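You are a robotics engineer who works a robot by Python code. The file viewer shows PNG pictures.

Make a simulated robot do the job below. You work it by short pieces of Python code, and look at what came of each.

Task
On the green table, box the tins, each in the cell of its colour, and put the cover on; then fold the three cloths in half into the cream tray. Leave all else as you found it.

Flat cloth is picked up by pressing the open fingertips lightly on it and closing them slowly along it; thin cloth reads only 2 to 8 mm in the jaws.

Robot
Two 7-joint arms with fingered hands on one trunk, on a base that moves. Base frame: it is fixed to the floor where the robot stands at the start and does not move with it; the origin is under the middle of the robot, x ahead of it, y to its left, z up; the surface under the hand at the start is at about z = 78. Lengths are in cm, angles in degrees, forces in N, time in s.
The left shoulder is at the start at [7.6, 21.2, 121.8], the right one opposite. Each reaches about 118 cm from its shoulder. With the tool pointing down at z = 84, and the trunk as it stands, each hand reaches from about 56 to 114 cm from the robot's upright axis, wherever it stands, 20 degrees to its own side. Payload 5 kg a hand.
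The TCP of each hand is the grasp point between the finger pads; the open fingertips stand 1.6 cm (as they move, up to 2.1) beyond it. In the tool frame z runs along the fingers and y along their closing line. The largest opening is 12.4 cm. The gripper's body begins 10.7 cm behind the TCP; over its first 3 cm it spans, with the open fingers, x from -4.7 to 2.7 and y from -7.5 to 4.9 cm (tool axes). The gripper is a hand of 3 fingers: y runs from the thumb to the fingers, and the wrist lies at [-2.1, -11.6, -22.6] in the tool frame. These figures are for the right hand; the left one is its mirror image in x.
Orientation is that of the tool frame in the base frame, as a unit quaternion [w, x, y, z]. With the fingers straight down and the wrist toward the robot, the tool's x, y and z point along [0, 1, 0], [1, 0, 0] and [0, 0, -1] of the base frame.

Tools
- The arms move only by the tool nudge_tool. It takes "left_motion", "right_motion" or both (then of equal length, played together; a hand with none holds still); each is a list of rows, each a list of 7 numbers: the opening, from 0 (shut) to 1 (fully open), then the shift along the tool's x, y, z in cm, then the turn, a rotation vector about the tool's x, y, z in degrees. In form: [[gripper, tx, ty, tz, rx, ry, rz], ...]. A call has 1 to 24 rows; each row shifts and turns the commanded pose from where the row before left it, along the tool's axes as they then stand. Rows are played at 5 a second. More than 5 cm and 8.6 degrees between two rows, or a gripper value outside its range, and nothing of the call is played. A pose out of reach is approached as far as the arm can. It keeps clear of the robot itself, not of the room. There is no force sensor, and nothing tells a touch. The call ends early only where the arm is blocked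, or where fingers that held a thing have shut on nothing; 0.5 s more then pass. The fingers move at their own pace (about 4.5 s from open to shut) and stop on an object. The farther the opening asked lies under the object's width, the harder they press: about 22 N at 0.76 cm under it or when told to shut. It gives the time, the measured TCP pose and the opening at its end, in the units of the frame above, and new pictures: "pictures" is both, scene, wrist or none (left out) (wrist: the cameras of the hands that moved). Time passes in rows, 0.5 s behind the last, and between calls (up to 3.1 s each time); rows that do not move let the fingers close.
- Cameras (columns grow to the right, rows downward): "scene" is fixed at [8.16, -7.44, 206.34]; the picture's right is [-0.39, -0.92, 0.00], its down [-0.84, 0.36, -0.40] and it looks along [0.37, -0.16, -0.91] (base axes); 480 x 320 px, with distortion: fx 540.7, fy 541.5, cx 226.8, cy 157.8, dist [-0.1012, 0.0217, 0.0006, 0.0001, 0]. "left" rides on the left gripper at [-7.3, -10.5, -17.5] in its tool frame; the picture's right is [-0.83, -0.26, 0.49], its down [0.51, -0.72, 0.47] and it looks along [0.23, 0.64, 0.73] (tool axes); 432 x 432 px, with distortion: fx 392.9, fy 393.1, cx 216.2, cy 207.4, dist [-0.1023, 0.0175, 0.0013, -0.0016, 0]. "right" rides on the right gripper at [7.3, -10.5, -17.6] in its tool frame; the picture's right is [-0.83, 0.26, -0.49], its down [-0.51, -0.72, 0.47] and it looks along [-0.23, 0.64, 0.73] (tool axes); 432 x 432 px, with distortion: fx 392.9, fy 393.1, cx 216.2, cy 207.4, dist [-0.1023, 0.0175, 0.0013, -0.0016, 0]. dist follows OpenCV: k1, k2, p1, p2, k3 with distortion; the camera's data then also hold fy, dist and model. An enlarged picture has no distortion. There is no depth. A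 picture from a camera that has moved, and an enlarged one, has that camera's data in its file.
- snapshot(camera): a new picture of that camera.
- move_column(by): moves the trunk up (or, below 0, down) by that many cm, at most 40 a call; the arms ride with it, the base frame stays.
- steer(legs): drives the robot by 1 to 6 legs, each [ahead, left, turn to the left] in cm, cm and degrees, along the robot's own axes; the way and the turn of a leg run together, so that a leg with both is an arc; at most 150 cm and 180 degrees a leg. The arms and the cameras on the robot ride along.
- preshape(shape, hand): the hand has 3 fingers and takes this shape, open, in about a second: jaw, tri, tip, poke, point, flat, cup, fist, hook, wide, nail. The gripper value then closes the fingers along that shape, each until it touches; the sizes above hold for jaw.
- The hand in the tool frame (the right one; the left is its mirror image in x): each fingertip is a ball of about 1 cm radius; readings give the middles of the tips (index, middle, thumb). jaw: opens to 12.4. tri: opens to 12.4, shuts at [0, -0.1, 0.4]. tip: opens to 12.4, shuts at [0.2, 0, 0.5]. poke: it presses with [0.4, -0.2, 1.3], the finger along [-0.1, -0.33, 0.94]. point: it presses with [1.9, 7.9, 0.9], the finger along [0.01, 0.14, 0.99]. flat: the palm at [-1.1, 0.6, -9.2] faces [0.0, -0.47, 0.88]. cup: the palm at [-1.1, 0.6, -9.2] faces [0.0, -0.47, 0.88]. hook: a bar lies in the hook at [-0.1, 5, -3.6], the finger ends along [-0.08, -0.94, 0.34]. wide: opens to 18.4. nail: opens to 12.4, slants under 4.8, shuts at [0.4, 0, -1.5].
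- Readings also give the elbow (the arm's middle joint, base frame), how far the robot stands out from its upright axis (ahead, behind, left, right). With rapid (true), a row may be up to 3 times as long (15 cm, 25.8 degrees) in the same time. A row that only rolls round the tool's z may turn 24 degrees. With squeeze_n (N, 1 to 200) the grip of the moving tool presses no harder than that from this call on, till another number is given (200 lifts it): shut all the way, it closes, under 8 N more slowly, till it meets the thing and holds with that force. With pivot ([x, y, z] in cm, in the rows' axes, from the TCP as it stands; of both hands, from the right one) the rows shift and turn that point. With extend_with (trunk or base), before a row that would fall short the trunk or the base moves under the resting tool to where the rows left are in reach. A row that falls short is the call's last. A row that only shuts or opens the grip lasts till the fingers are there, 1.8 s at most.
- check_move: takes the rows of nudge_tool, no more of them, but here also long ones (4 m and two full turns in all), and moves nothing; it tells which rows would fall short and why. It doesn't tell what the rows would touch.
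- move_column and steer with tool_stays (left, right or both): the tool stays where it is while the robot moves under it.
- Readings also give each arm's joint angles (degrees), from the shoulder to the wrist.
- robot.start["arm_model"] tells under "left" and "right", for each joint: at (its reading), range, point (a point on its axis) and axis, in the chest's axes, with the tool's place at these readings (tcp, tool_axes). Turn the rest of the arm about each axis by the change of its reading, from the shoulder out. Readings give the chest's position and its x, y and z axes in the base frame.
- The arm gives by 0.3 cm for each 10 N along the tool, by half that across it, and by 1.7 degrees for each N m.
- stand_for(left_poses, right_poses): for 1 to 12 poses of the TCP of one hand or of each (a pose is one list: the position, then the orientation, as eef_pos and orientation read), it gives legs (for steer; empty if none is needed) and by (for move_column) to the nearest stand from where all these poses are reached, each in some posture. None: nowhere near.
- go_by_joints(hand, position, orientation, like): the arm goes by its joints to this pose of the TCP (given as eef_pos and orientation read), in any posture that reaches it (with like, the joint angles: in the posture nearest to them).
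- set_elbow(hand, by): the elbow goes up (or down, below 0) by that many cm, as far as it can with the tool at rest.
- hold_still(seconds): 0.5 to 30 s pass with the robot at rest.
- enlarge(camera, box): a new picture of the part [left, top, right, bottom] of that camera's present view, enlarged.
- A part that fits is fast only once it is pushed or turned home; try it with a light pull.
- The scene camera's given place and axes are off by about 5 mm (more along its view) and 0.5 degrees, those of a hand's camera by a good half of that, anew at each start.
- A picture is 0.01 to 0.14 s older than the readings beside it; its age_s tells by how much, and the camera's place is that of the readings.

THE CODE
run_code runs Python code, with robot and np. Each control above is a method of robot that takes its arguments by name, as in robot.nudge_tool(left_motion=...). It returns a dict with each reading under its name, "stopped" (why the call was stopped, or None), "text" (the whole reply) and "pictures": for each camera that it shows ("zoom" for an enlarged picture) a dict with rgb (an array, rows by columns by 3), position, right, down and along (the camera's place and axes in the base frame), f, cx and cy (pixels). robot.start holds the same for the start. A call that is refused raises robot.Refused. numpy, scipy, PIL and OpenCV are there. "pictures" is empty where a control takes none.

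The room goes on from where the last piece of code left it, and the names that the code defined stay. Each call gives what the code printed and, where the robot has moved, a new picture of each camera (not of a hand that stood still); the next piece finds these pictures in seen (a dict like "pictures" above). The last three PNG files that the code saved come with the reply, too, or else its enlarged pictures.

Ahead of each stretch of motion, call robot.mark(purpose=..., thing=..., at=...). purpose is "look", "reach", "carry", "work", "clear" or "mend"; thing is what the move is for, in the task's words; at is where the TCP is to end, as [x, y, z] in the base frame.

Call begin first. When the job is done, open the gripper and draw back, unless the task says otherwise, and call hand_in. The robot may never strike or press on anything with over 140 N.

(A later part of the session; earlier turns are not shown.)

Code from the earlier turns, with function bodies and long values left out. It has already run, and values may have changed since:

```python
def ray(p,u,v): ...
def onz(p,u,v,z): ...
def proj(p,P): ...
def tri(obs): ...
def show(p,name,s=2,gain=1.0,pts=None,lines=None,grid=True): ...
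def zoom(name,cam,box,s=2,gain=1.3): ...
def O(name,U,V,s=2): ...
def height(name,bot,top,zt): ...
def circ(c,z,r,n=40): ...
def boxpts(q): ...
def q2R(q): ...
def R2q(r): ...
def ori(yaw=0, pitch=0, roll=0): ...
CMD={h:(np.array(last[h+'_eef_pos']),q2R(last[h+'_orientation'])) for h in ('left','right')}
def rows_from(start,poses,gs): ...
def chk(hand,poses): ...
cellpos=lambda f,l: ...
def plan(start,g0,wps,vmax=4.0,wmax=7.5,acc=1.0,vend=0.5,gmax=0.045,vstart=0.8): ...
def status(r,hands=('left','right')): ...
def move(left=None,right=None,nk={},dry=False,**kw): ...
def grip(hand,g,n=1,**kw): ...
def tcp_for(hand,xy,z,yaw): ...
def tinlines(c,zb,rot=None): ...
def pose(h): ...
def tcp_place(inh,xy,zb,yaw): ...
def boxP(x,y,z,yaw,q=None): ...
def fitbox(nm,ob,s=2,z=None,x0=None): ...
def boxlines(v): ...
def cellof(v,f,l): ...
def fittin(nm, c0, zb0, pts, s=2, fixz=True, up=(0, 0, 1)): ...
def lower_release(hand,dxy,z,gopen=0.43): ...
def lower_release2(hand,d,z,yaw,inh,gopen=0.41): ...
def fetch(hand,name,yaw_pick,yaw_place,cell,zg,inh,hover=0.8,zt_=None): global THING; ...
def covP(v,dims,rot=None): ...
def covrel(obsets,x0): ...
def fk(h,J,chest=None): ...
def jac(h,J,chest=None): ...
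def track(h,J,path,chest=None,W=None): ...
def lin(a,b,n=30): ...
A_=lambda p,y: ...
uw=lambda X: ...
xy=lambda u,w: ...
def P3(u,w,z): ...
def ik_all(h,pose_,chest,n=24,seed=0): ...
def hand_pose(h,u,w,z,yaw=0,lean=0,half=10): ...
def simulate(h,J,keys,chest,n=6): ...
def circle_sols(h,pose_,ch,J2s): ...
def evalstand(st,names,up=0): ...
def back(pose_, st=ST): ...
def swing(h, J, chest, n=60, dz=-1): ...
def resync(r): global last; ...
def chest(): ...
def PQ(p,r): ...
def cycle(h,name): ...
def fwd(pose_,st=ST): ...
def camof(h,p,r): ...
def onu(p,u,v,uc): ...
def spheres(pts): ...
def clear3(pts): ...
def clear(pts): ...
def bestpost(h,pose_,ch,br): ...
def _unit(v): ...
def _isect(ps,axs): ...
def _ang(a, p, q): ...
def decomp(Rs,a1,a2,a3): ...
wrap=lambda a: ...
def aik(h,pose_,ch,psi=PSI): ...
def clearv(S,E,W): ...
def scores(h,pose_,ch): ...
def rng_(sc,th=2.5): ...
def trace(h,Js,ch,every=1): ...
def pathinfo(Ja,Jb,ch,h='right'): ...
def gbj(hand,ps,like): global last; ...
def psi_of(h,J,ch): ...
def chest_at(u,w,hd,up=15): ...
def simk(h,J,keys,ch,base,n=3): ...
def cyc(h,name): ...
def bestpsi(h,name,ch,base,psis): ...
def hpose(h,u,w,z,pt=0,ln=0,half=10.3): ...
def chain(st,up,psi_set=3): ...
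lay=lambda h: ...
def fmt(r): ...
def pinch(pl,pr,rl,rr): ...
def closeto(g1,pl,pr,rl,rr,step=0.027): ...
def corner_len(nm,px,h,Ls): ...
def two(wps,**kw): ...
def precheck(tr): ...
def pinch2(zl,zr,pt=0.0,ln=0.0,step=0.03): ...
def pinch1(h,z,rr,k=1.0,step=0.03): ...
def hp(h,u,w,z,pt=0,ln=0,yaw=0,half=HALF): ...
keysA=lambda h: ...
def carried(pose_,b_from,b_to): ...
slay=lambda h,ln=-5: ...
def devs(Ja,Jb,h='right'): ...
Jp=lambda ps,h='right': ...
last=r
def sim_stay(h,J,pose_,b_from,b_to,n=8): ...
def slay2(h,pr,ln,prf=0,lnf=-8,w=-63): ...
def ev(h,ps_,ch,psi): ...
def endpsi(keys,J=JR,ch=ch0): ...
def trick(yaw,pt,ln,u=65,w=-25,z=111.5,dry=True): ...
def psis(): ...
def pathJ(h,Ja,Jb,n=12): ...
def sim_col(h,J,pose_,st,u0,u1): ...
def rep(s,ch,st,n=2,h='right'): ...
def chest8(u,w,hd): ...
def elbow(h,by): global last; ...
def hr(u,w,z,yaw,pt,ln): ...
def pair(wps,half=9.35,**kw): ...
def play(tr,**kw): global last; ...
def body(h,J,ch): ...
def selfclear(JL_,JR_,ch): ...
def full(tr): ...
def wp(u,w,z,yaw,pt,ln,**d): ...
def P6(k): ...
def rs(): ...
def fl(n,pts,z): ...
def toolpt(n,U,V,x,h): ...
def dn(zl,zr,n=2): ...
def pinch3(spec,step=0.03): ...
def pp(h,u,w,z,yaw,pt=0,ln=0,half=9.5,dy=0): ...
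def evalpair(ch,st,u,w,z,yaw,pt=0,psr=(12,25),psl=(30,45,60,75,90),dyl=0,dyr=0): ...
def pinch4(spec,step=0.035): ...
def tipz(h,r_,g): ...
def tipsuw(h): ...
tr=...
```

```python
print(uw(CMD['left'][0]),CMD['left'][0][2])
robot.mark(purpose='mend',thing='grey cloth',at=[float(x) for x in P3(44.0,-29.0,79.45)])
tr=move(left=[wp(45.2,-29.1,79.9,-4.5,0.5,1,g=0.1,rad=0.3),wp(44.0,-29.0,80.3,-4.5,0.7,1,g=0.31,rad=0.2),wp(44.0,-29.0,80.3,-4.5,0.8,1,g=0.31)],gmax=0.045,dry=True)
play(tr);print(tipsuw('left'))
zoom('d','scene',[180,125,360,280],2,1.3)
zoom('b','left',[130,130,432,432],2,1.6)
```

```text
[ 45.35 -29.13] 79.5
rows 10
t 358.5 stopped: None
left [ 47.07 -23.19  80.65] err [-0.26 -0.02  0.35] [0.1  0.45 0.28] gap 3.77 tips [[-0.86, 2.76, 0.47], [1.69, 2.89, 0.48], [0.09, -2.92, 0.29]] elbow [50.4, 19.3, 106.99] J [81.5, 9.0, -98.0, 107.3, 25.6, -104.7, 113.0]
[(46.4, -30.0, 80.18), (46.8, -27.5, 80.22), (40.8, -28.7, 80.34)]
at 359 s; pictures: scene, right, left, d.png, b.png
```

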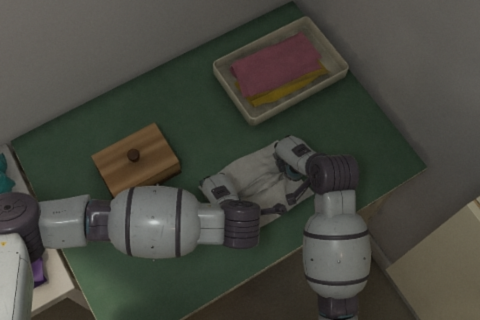

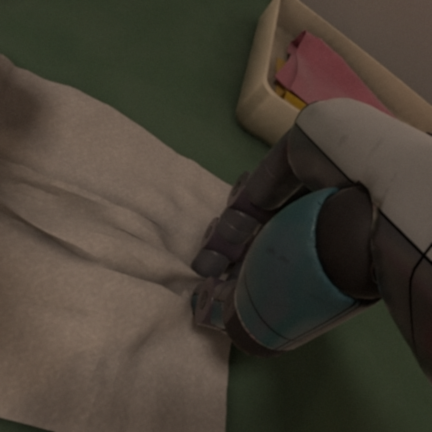

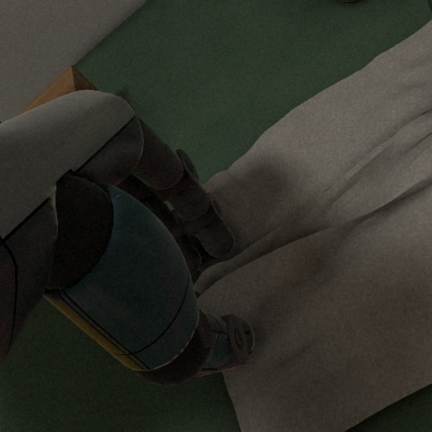

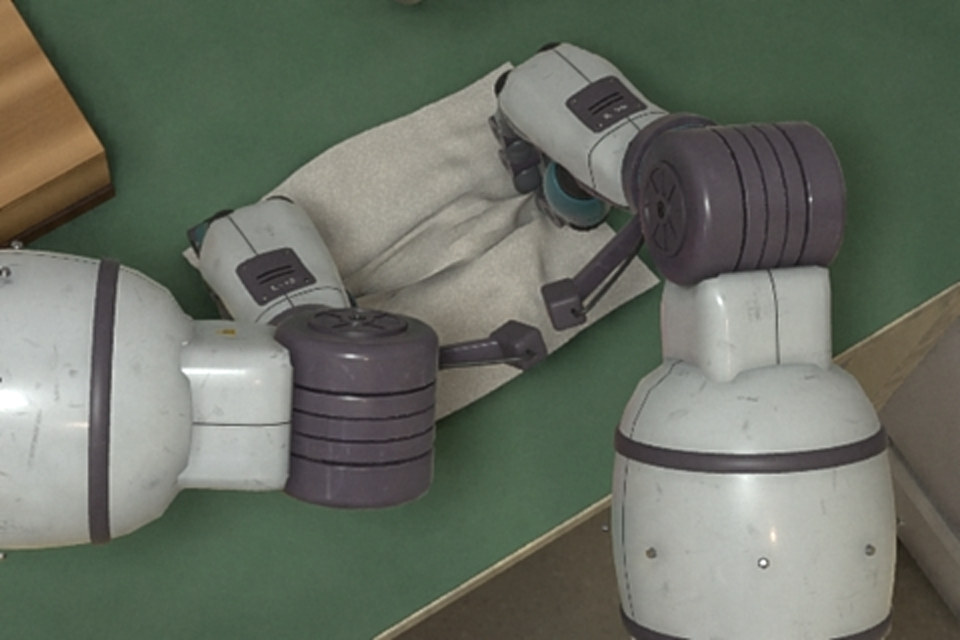

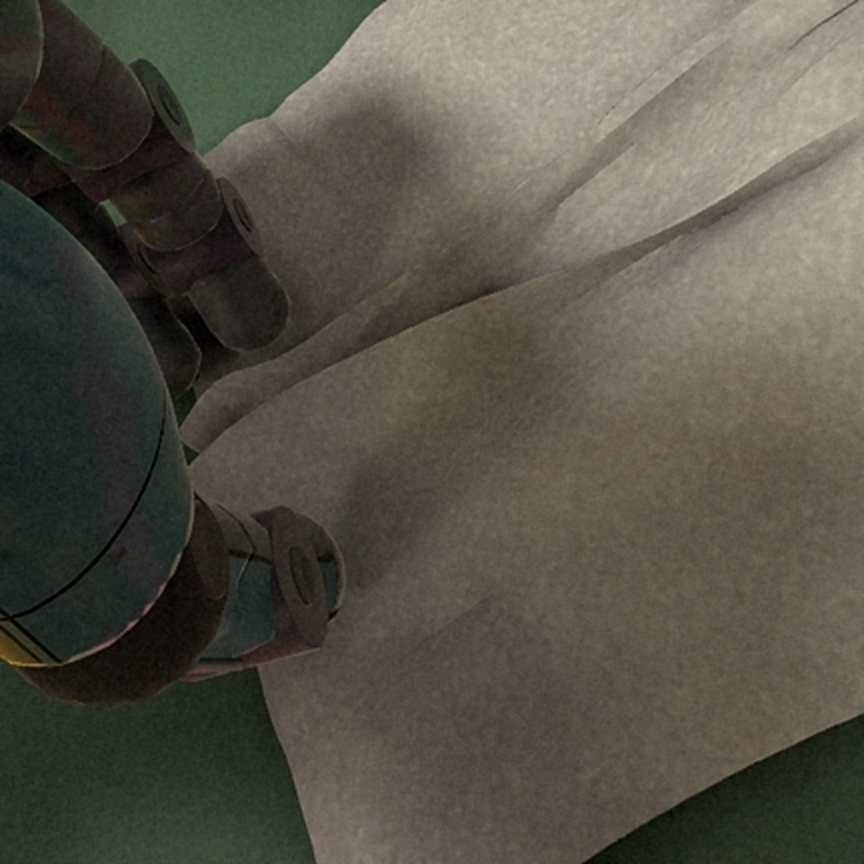

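```python
print('L cam far',fl('b',[(210,153),(385,3)],78.6),'near',fl('b',[(585,860),(860,715)],78.6),'edge',fl('b',[(262,680),(316,860)],78.6))
dn(79.42,None,3)
robot.mark(purpose='work',thing='grey cloth',at=[float(x) for x in P3(45.7,-29.1,79.45)])
pinch4({'left':(0.95,0.03,0.0)},step=0.025);rs()
print(tipsuw('left'))
zoom('d','scene',[180,125,360,280],2,1.3)
zoom('b','left',[130,130,432,432],2,1.6)
```

```text
L cam far [(53.0, -30.5), (53.6, -36.5)] near [(35.0, -31.1), (35.1, -35.9)] edge [(40.0, -26.9), (36.8, -26.8)]
t 359.6 stopped: None
left [ 47.13 -23.22  79.93] err [-0.2  -0.05  0.51] [0.1  0.45 0.28] gap 3.92 tips [[-0.8, 2.97, 0.44], [1.69, 2.89, 0.48], [0.09, -2.92, 0.29]] elbow [50.22, 19.31, 106.59] J [81.0, 8.9, -98.2, 106.6, 25.0, -104.2, 113.0]
t 362.1 stopped: None
left [ 48.77 -23.15  79.84] err [-0.24 -0.06  0.39] [-0.06  0.29  0.27] gap 1.1 tips [[-0.93, 1.2, 0.34], [1.53, 0.93, 0.27], [-0.1, -0.75, 0.2]] elbow [50.6, 19.8, 107.19] J [81.9, 9.6, -98.2, 105.6, 25.4, -102.5, 112.2]
{'left': np.float64(74.9), 'right': np.float64(16.3)} clear [28.7  6.9 11.4] self [ 5.   5.7 -0.9  9.2]
[(46.6, -30.2, 79.5), (46.5, -27.7, 79.6), (44.7, -29.2, 79.63)]
at 362 s; pictures: scene, left, d.png, b.png
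```

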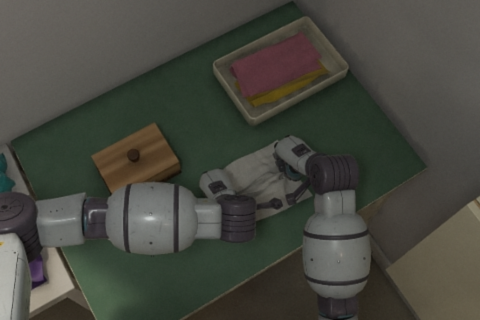

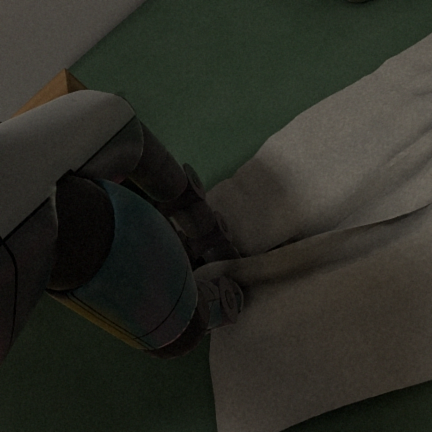

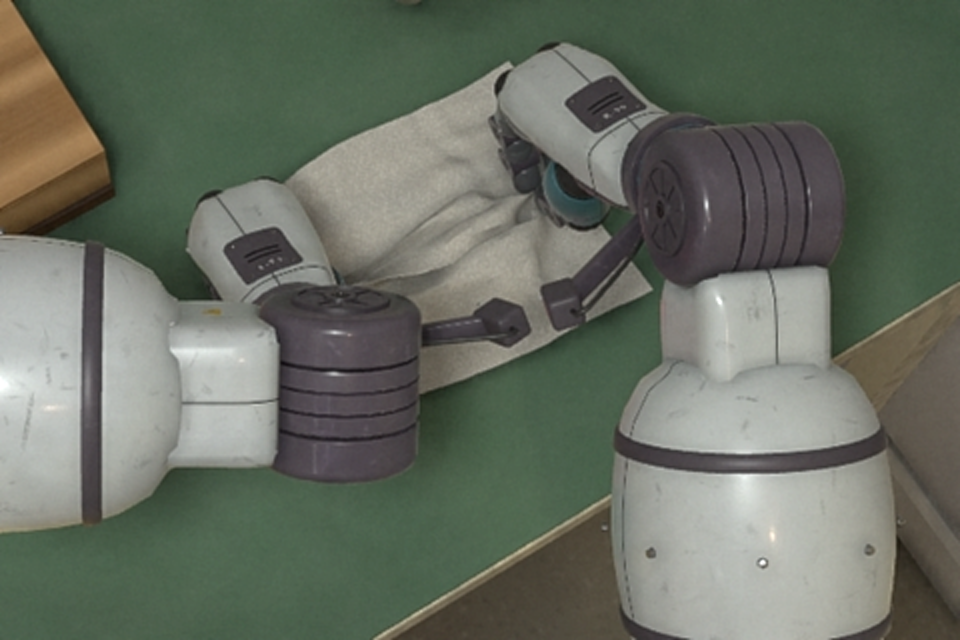

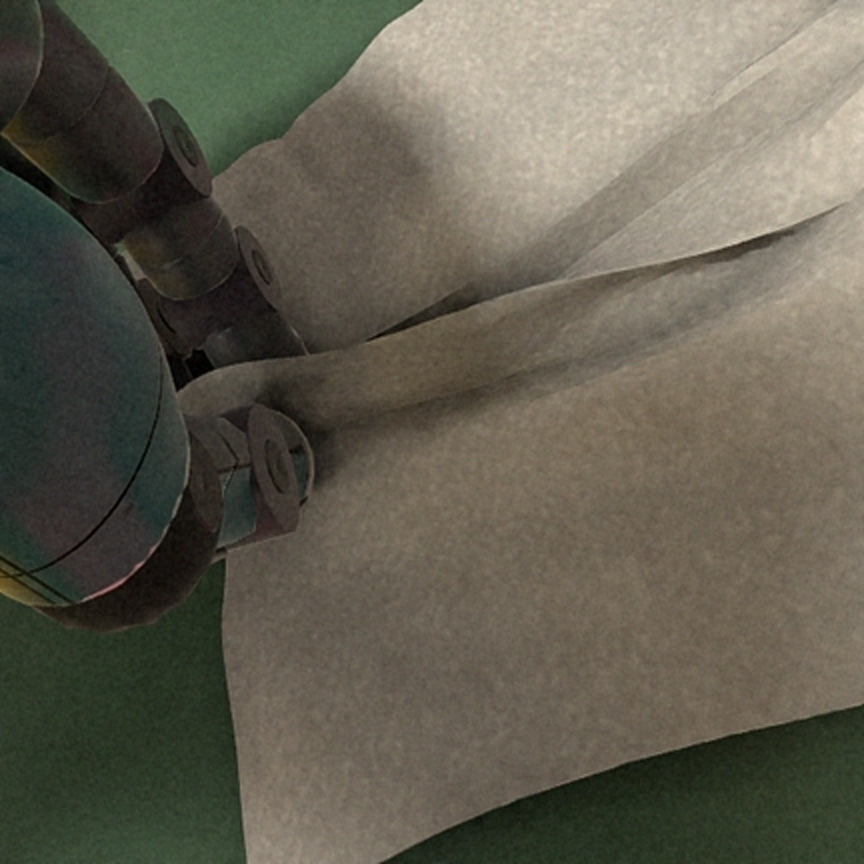

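```python
print('L cam far',fl('b',[(215,175),(420,3)],78.6),'near',fl('b',[(380,860),(860,707)],78.6))
robot.mark(purpose='carry',thing='grey cloth',at=[float(x) for x in P3(74.0,-72.5,83.6)])
tr=move(left=[wp(45.8,-29.0,85,-4.5,2,0.5,v=1.3)],right=[wp(44.1,-47.8,84.3,-4.5,1.2,-0.3,v=1.3)],vstart=0.4,acc=0.4);rs()
zoom('d','scene',[180,125,360,280],2,1.3)
zoom('b','left',[130,130,432,432],2,1.6)
zoom('c','right',[0,130,302,432],2,1.3)
```

```text
L cam far [(53.1, -30.8), (53.7, -37.4)] near [(37.9, -28.4), (36.7, -36.1)]
rows 6
t 363.8 stopped: None
left [ 48.96 -23.01  85.28] err [-0.15 -0.06  0.28] [-0.08  0.53  0.27] gap 0.84 tips [[-0.84, 1.23, 0.42], [1.44, 0.87, 0.3], [-0.1, -0.75, 0.2]] elbow [51.79, 19.87, 109.39] J [84.6, 10.1, -95.4, 109.9, 27.6, -106.7, 111.8]
right [ 49.88 -41.74  84.28] err [ 0.06  0.07 -0.02] [ 0.18  0.32 -0.04] gap 0.14 tips [[0.94, 1.19, 0.47], [-1.53, 0.91, 0.42], [0.08, -0.45, 0.19]] elbow [2.01, -30.9, 84.8] J [23.1, 15.2, 14.6, 118.6, 30.1, -88.1, -18.0]
{'left': np.float64(74.9), 'right': np.float64(15.7)} clear [28.6  6.9 13.3] self [ 5.   5.9 -0.6  9.9]
at 364 s; pictures: scene, right, left, d.png, b.png, c.png
```

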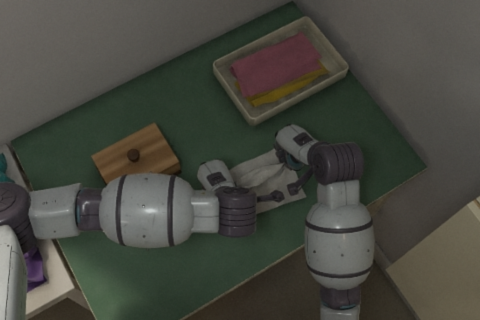

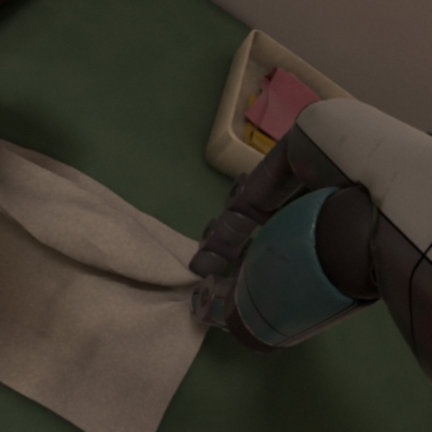

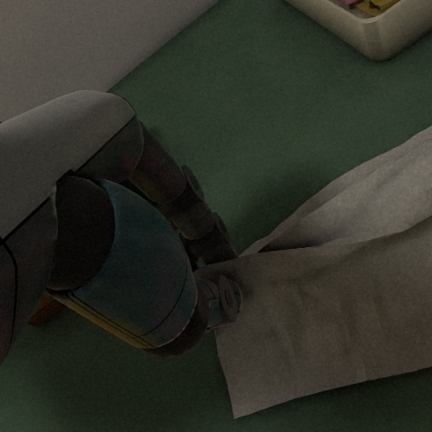

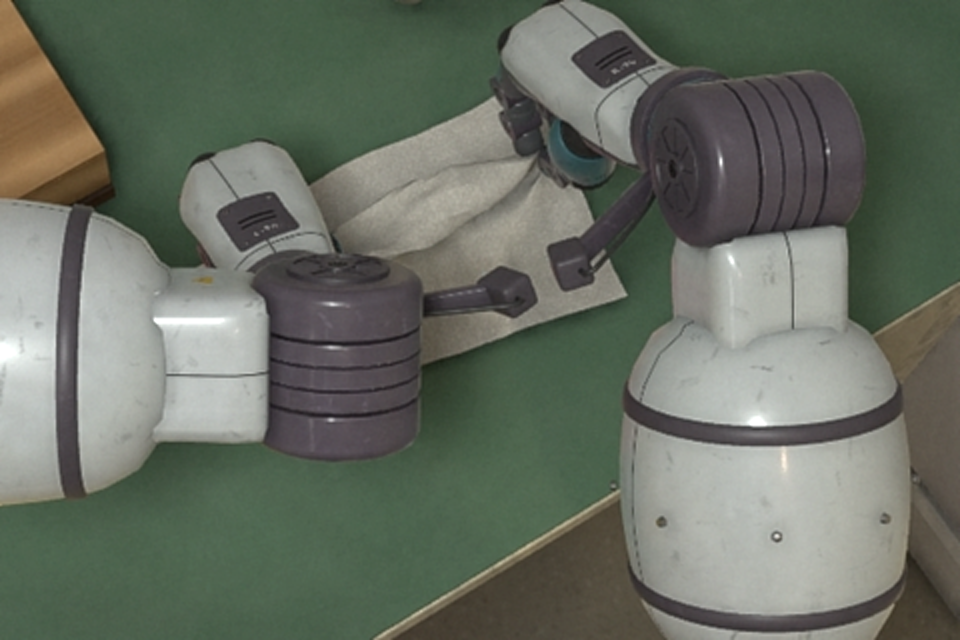

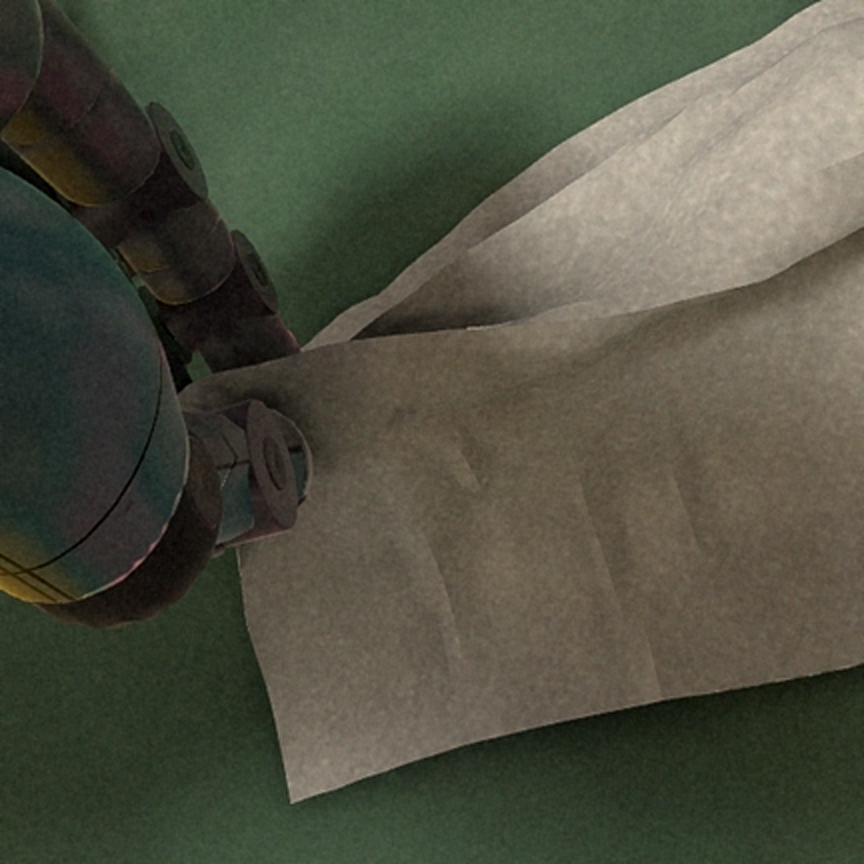

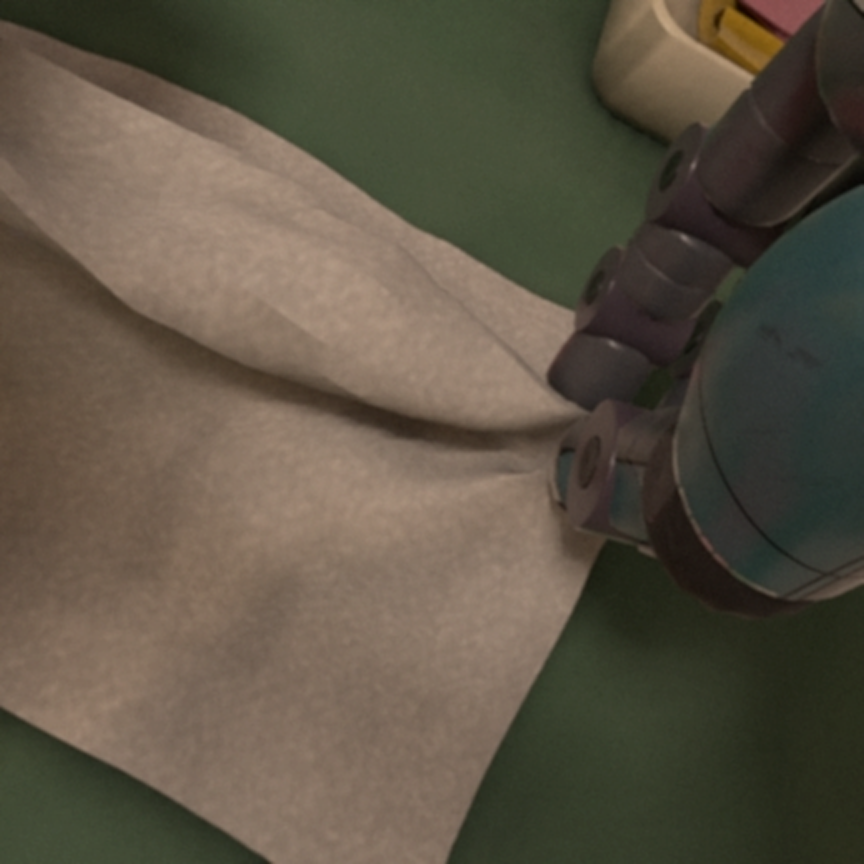

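```python
tr=move(left=[wp(47,-28.8,91,-5,7,-1,rad=3,v=2),wp(50,-28.5,96,-6,12,-3,v=2)],right=[wp(45.8,-47.7,90.3,-4.5,3,0,rad=3,v=2),wp(49.2,-47.5,95.3,-4,6,0,v=2)],vstart=0.5,acc=0.4,dry=True);full(tr)
```

```text
rows 9
left err 0.02 clear [51.5 30.2 22.7] lim [ 77.  33.  51.  27. 137.   5.  60.] end psi 80 elbow [57. 15.] 116.0
right err 0.02 clear [28.6  6.9 13.2] lim [ 89.  38. 132.  23. 133.  20. 154.] end psi 13 elbow [  6. -34.] 87.0
self (Lcam-Rarm,Rcam-Larm,cams,arms) min [ 5.1  6.1 -0.5  9.9] end [ 5.8  7.3  1.7 11.2]
every row is in reach
at 364 s; pictures: scene
```

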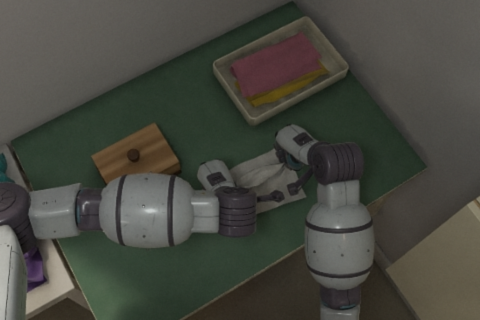

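```python
play(tr);rs()
zoom('d','scene',[180,105,360,260],2,1.3)
zoom('b','left',[130,130,432,432],2,1.6)
zoom('c','right',[0,130,302,432],2,1.3)
```

```text
t 366.3 stopped: None
left [ 53.12 -21.95  96.3 ] err [-0.1  -0.03  0.3 ] [-0.08  0.51  0.05] gap 0.84 tips [[-0.84, 1.23, 0.42], [1.44, 0.87, 0.3], [-0.08, -0.69, 0.11]] elbow [54.59, 21.8, 115.89] J [92.8, 13.0, -93.2, 117.4, 25.3, -110.0, 110.4]
right [ 54.93 -40.83  95.35] err [0.09 0.03 0.05] [ 0.14  0.33 -0.05] gap 0.03 tips [[0.94, 1.19, 0.47], [-1.53, 0.91, 0.42], [0.08, -0.45, 0.19]] elbow [10.11, -33.4, 86.91] J [34.0, 16.2, 13.0, 120.8, 31.4, -95.4, -13.4]
{'left': np.float64(79.5), 'right': np.float64(12.7)} clear [28.8  8.  13.1] self [ 5.9  7.2  1.8 11.3]
at 367 s; pictures: scene, right, left, d.png, b.png, c.png
```

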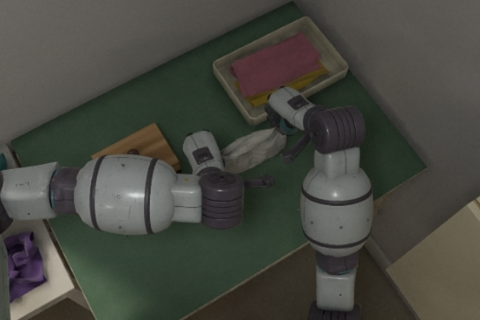

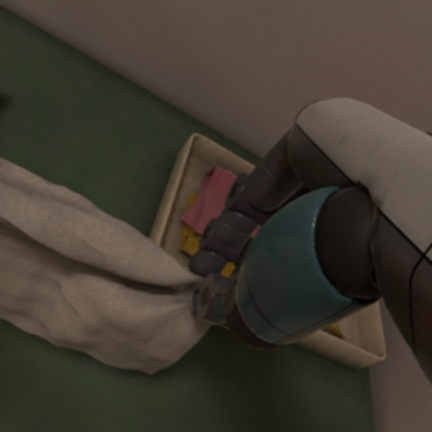

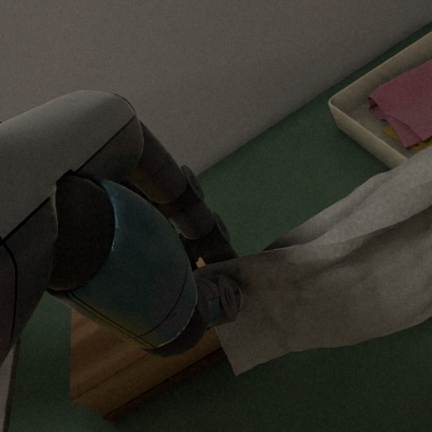

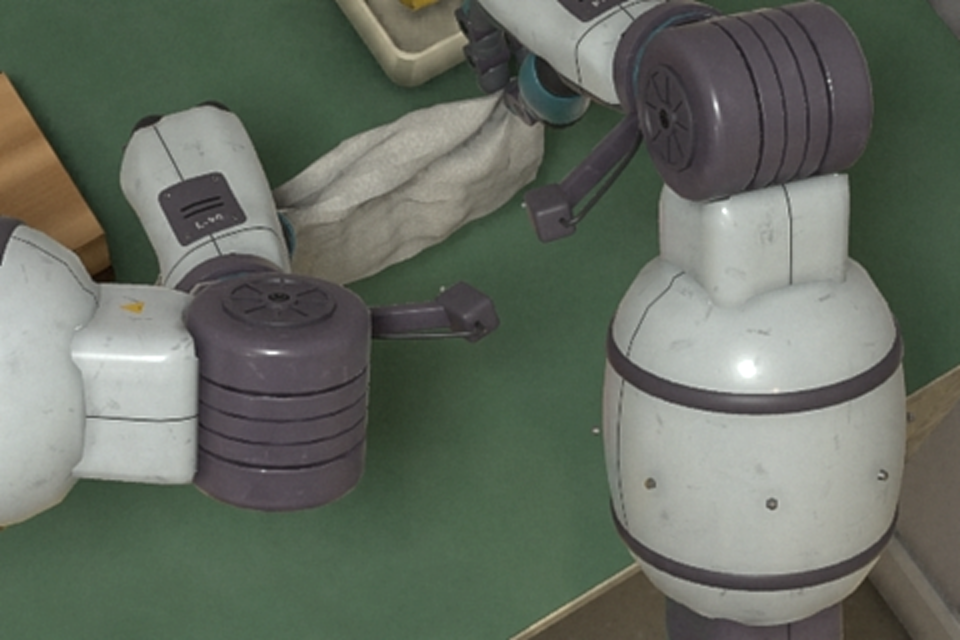

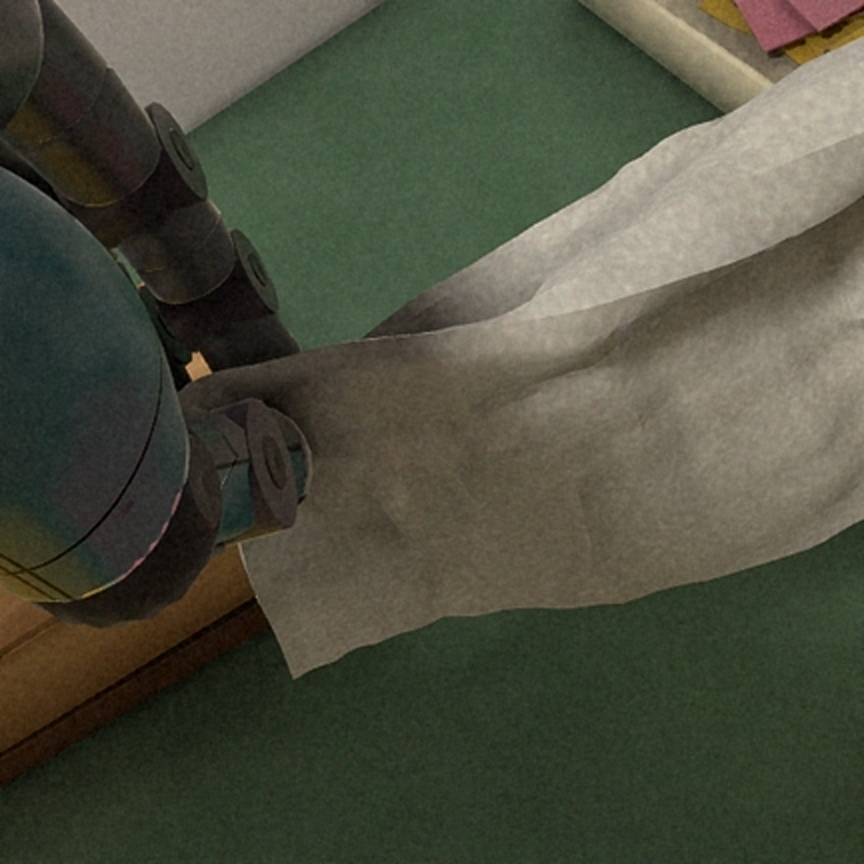

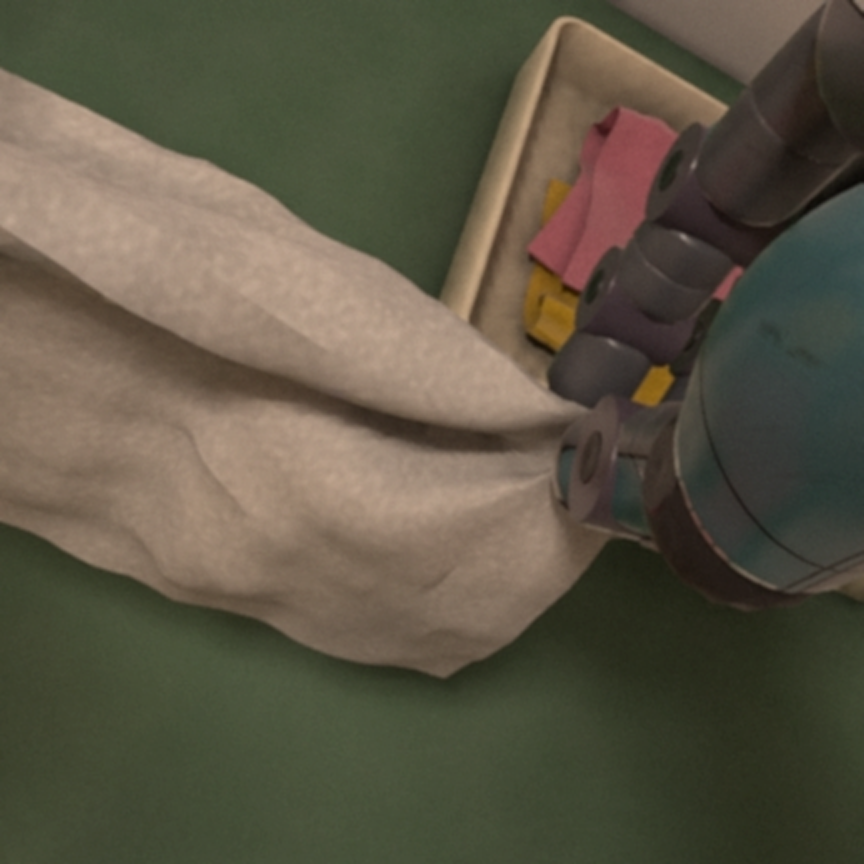

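```python
for sp in ((543,160),(535,178),(520,192)):
    X,e=tri([O('c',447,676),O('d',*sp)]);print(sp,uw(X).round(1),X[2].round(1),np.round(e,2))
# near-left corner: on the left camera's ray, at about 8.5 cm from the pinch
o,d=ray(*O('b',294,678));p=np.array(last['left_eef_pos'])
for t in (22,24,26,28,30,32): X=o+t*d;print(t,uw(X).round(1),X[2].round(1),np.linalg.norm(X-p).round(1))
Lw=[wp(60,-33,98,-12,8,-5,rad=6),wp(68.5,-39,98.5,-18,4,-8,rad=6),wp(65.3,-53.8,95.2,-24,2,-11)]
Rw=[wp(59.2,-51.9,97.3,-10,2,0,rad=6),wp(67.7,-57.8,97.8,-18,-2,1,rad=6),wp(64.5,-72.6,94.5,-25,-4,2)]
tr=move(left=Lw,right=Rw,vmax=3,acc=0.4,vstart=0.5,dry=True);full(tr)
o=track('right',last['right_joint angles'],tr['right'][0],chest());c=np.array([clear3(x[1]) for x in o])
print(c[:,1].round(1),[round(float(psi_of('right',x[0],chest()))) for x in o])
print([round(float(np.linalg.norm(a[0]-b[0])),1) for a,b in zip(tr['left'][0],tr['right'][0])])
```

```text
(543, 160) [ 76.2 -75.5] 8.5 [0.73 0.73]
(535, 178) [ 63.6 -63.4] 41.8 [0.02 0.02]
(520, 192) [ 52.2 -52.1] 73.2 [0.62 0.62]
22 [ 46.3 -27.3] 93.7 4.6
24 [ 47.3 -26.7] 92.0 5.3
26 [ 48.3 -26.1] 90.4 6.6
28 [ 49.3 -25.6] 88.7 8.1
30 [ 50.2 -25. ] 87.1 9.9
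32 [ 51.2 -24.5] 85.4 11.7
rows 18
left err 0.02 clear [34.6 33.  29. ] lim [ 73.  19.  53.  27. 124.   6.  62.] end psi 78 elbow [53.  1.] 119.0
right err 0.02 clear [6.5 4.6 8.1] lim [101.  39. 134.  24. 133.  19. 159.] end psi 10 elbow [ 22. -45.] 101.0
self (Lcam-Rarm,Rcam-Larm,cams,arms) min [ 4.4  7.3  1.8 10.9] end [ 4.4  9.2  6.7 10.9]
every row is in reach

[8.1 8.5 8.7 8.9 8.8 8.2 8.  8.2 8.5 8.6 8.2 7.3 6.5 5.9 5.4 5.  4.7 4.6] [13, 12, 12, 12, 12, 11, 11, 11, 10, 10, 10, 10, 10, 10, 10, 10, 10, 10]
[19.0, 19.0, 19.0, 19.0, 19.0, 18.9, 18.9, 18.9, 18.9, 18.9, 18.9, 18.9, 18.9, 18.8, 18.8, 18.8, 18.8, 18.8]
at 367 s; pictures: scene
```

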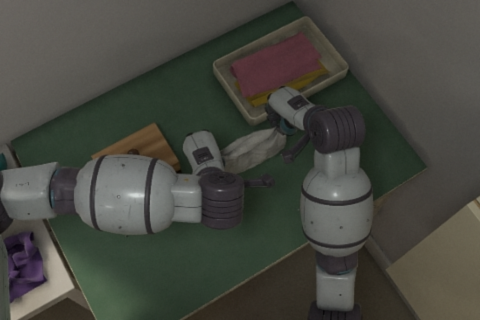

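```python
Lw=[wp(60,-33.5,98,-12,8,-5,rad=8),wp(65.5,-42,97.5,-19,4,-8,rad=6),wp(64.6,-53.6,94.7,-24,1,-11)]
Rw=[wp(59.2,-52.4,97.3,-12,1,0,rad=8),wp(64.7,-60.9,96.8,-20,-3,1,rad=6),wp(63.8,-72.4,94.0,-25,-4,2)]
tr=move(left=Lw,right=Rw,vmax=3,acc=0.4,vstart=0.5,vend=0.4,dry=True);full(tr)
o=track('right',last['right_joint angles'],tr['right'][0],chest());c=np.array([clear3(x[1]) for x in o])
sp=[float(np.linalg.norm(a[0]-b[0])) for a,b in zip(tr['left'][0],tr['right'][0])];print(c[:,1].round(1),min(sp),max(sp))
if c[:,1].min()>3.3 and max(x[2] for x in o)<0.05 and max(sp)<19.2:
    play(tr);rs()
    zoom('a','scene',[200,10,380,130],2,1.3)
    zoom('b','left',[130,130,432,432],2,1.6)
    zoom('c','right',[0,130,302,432],2,1.3)
```

```text
rows 17
left err 0.02 clear [34.6 33.  29. ] lim [ 74.  19.  53.  27. 123.   6.  62.] end psi 77 elbow [53.  1.] 118.0
right err 0.02 clear [6.7 4.3 8.2] lim [101.  39. 134.  24. 133.  19. 159.] end psi 10 elbow [ 21. -45.] 101.0
self (Lcam-Rarm,Rcam-Larm,cams,arms) min [ 4.5  7.2  1.8 11.1] end [ 4.5  9.1  6.4 11.1]
every row is in reach

[8.1 8.5 8.7 8.9 8.7 8.1 7.7 7.5 7.2 6.9 6.4 5.8 5.3 4.9 4.6 4.4 4.3] 18.83002920868686 19.0240063766401
t 371.4 stopped: None
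left [ 70.84 -44.89  95.  ] err [-0.05  0.07  0.3 ] [-0.09  0.01  0.38] gap 0.81 tips [[-0.84, 1.23, 0.42], [1.54, 0.81, 0.21], [-0.1, -0.75, 0.1]] elbow [52.2, 8.0, 117.87] J [94.9, -3.7, -84.7, 66.8, 40.0, -66.8, 77.2]
right [ 72.57 -63.68  93.9 ] err [ 0.09  0.03 -0.1 ] [-0.02  0.33  0.12] gap 0.03 tips [[0.94, 1.19, 0.47], [-1.53, 0.91, 0.42], [0.08, -0.45, 0.19]] elbow [26.9, -42.4, 100.8] J [63.5, 22.9, 8.5, 70.1, 19.7, -84.5, -9.9]
{'left': np.float64(76.3), 'right': np.float64(10.6)} clear [ 6.6  4.  14.3] self [ 4.6  9.1  6.6 11.2]
at 371 s; pictures: scene, right, left, a.png, b.png, c.png
```

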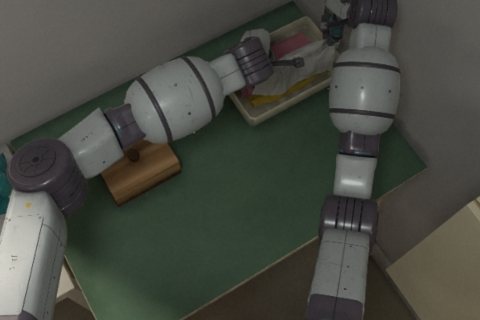

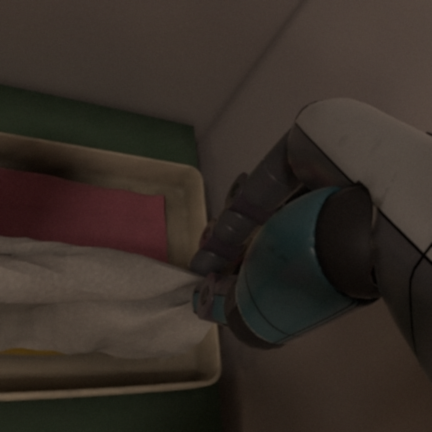

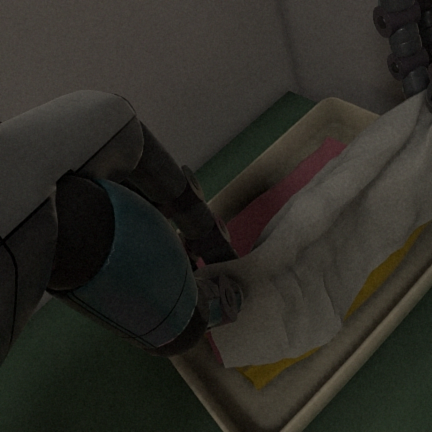

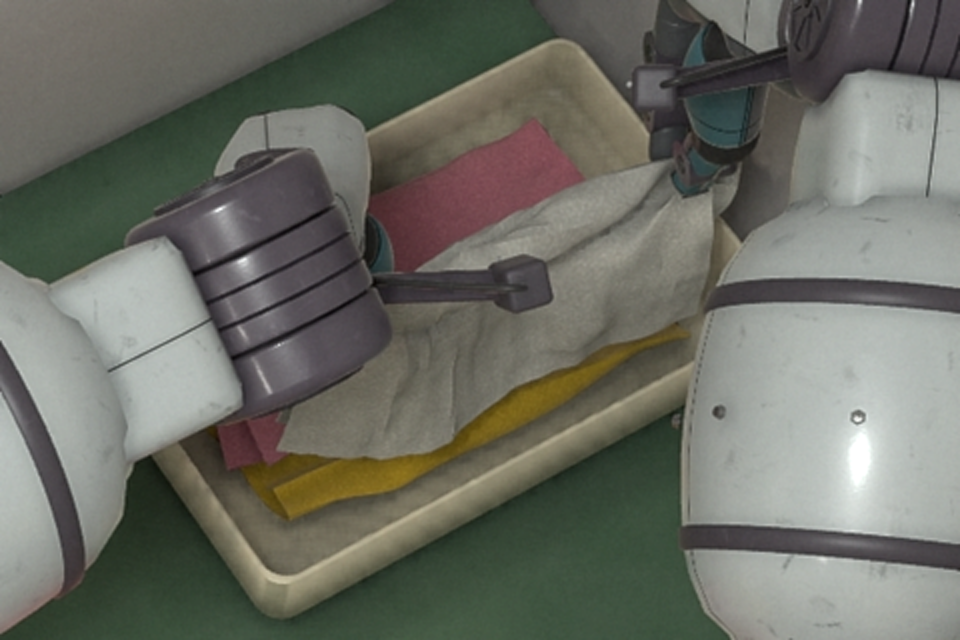

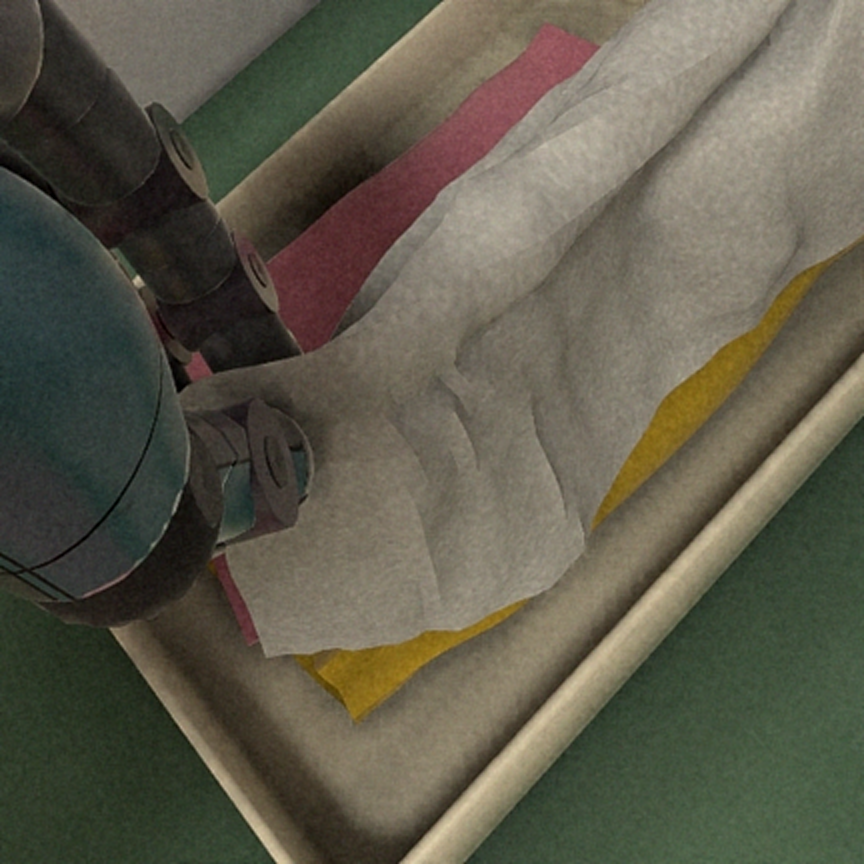

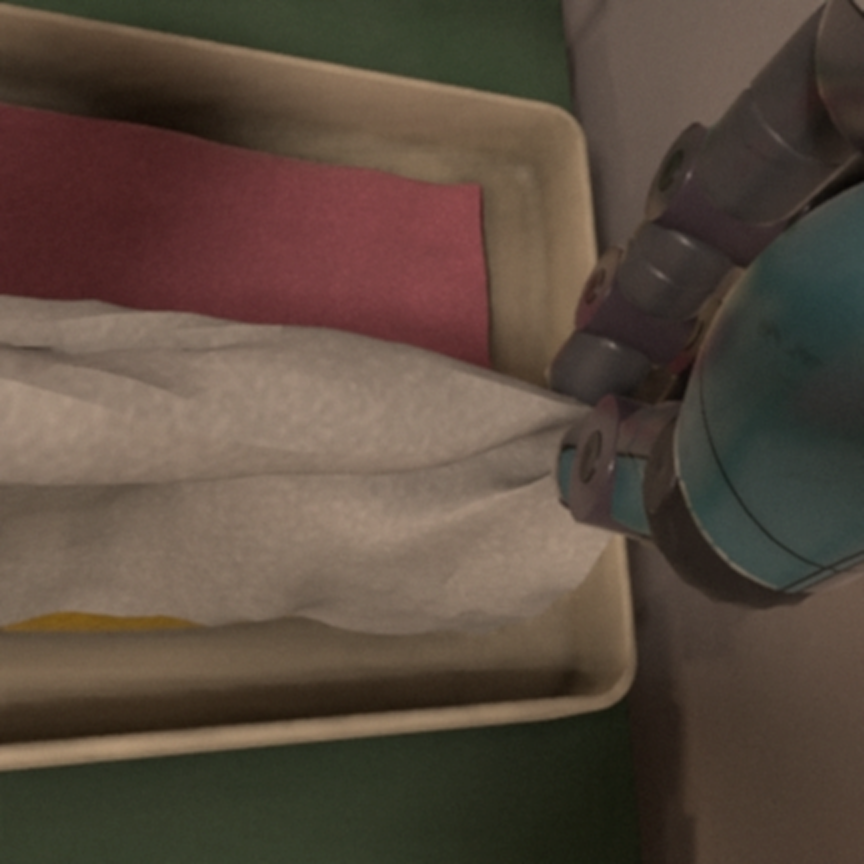

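```python
for nm,obs in (('NL',[O('b',266,656),O('a',277,449)]),('bulge',[O('b',584,545),O('a',452,440)]),('NR',[O('c',535,612),O('a',700,312)]),('mid',[O('b',665,400),O('a',520,385)])):
    X,e=tri(obs);print(nm,uw(X).round(1),X[2].round(1),np.round(e,2))
zoom('e','left',[260,60,432,260],2,1.8)
zoom('f','scene',[290,20,350,80],2,1.5)
```

```text
NL [ 65.8 -50.5] 84.4 [0.46 0.46]
bulge [ 61.3 -58.1] 85.7 [0.57 0.57]
NR [ 61.8 -73.2] 85.5 [0.47 0.47]
mid [ 61.  -61.3] 89.1 [0.43 0.43]
at 371 s; pictures: e.png, f.png
```

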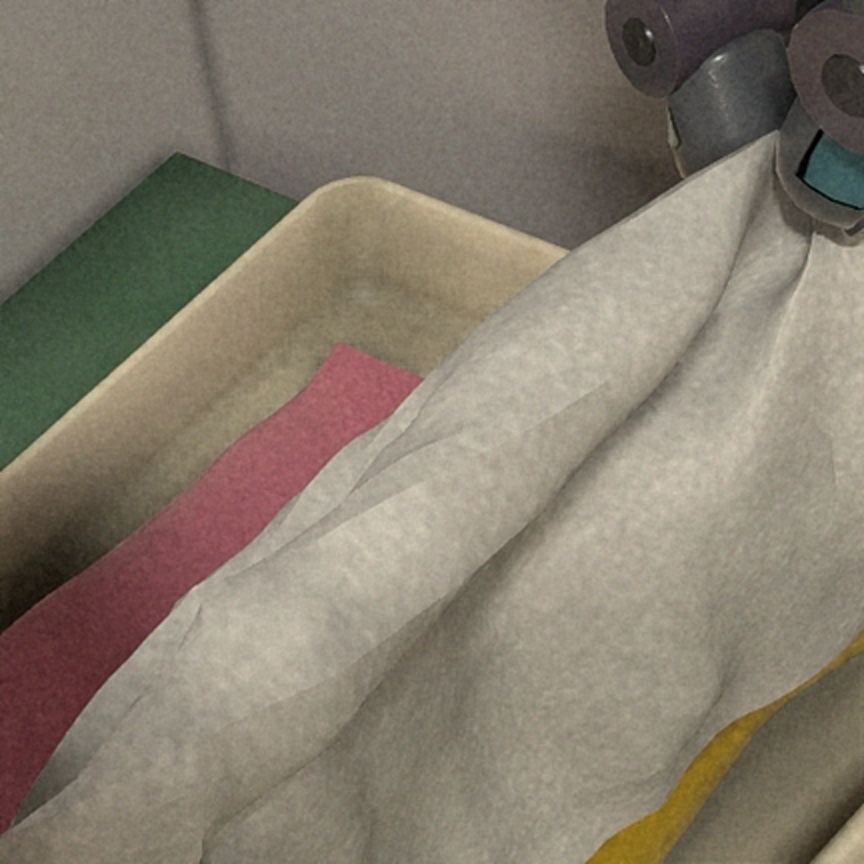

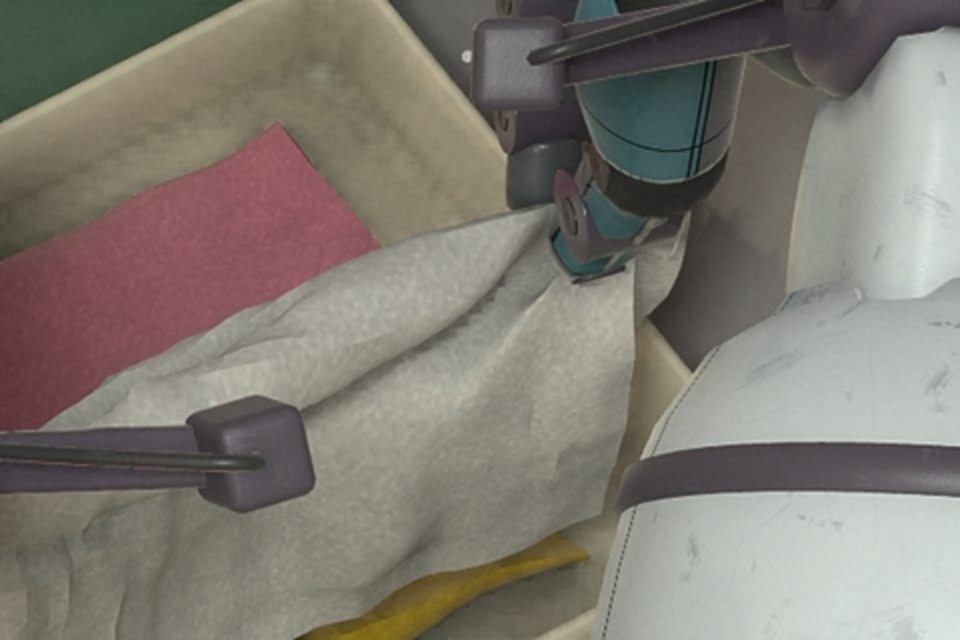

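```python
Lw=[wp(65.9,-53.6,90.2,-23,1,-11,rad=1.5),wp(70.0,-53.7,88.0,-20,1.5,-10.5)]
Rw=[wp(65.1,-72.4,89.5,-23,-4,1.5,rad=1.5),wp(69.2,-72.5,87.3,-17,-4,-0.5)]
tr=move(left=Lw,right=Rw,vmax=1.3,acc=0.4,vstart=0.5,vend=0.5,dry=True);full(tr)
o=track('right',last['right_joint angles'],tr['right'][0],chest());c=np.array([clear3(x[1]) for x in o]);print(c[:,1].round(1))
if c[:,1].min()>2.8 and max(x[2] for x in o)<0.05:
    robot.mark(purpose='work',thing='grey cloth',at=[float(x) for x in P3(74.0,-72.5,83.3)])
    play(tr);rs()
    zoom('a','scene',[200,10,380,130],2,1.3)
    zoom('b','left',[130,130,432,432],2,1.6)
    zoom('c','right',[0,130,302,432],2,1.3)
```

```text
rows 9
left err 0.02 clear [33.8 40.6 26. ] lim [ 76.  16.  61.  51. 124.  49.  95.] end psi 76 elbow [51. -1.] 116.0
right err 0.02 clear [ 6.1  4.  13.7] lim [102.  44. 138.  53. 143.  31. 152.] end psi 11 elbow [ 24. -45.] 103.0
self (Lcam-Rarm,Rcam-Larm,cams,arms) min [ 4.5  8.8  5.4 10.1] end [ 4.5  8.8  5.4 10.1]
every row is in reach

[4.  4.1 4.2 4.4 4.8 5.3 5.9 6.4 6.7]
t 373.7 stopped: None
left [ 76.14 -44.29  88.28] err [-0.12  0.08  0.28] [0.14 0.08 0.18] gap 0.81 tips [[-0.84, 1.23, 0.42], [1.54, 0.81, 0.21], [-0.1, -0.75, 0.1]] elbow [50.4, 5.51, 115.8] J [92.0, -7.1, -86.7, 53.6, 38.2, -59.7, 76.2]
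right [ 77.89 -63.1   87.23] err [ 0.04  0.02 -0.07] [ 0.16  0.17 -0.39] gap 0.03 tips [[0.94, 1.19, 0.47], [-1.53, 0.91, 0.42], [0.08, -0.45, 0.19]] elbow [30.02, -41.51, 103.11] J [68.0, 21.1, 4.6, 54.4, 21.2, -73.1, -19.5]
{'left': np.float64(76.9), 'right': np.float64(10.9)} clear [ 6.1  6.8 16.2] self [ 4.3  8.8  5.5 10. ]
at 374 s; pictures: scene, right, left, a.png, b.png, c.png
```

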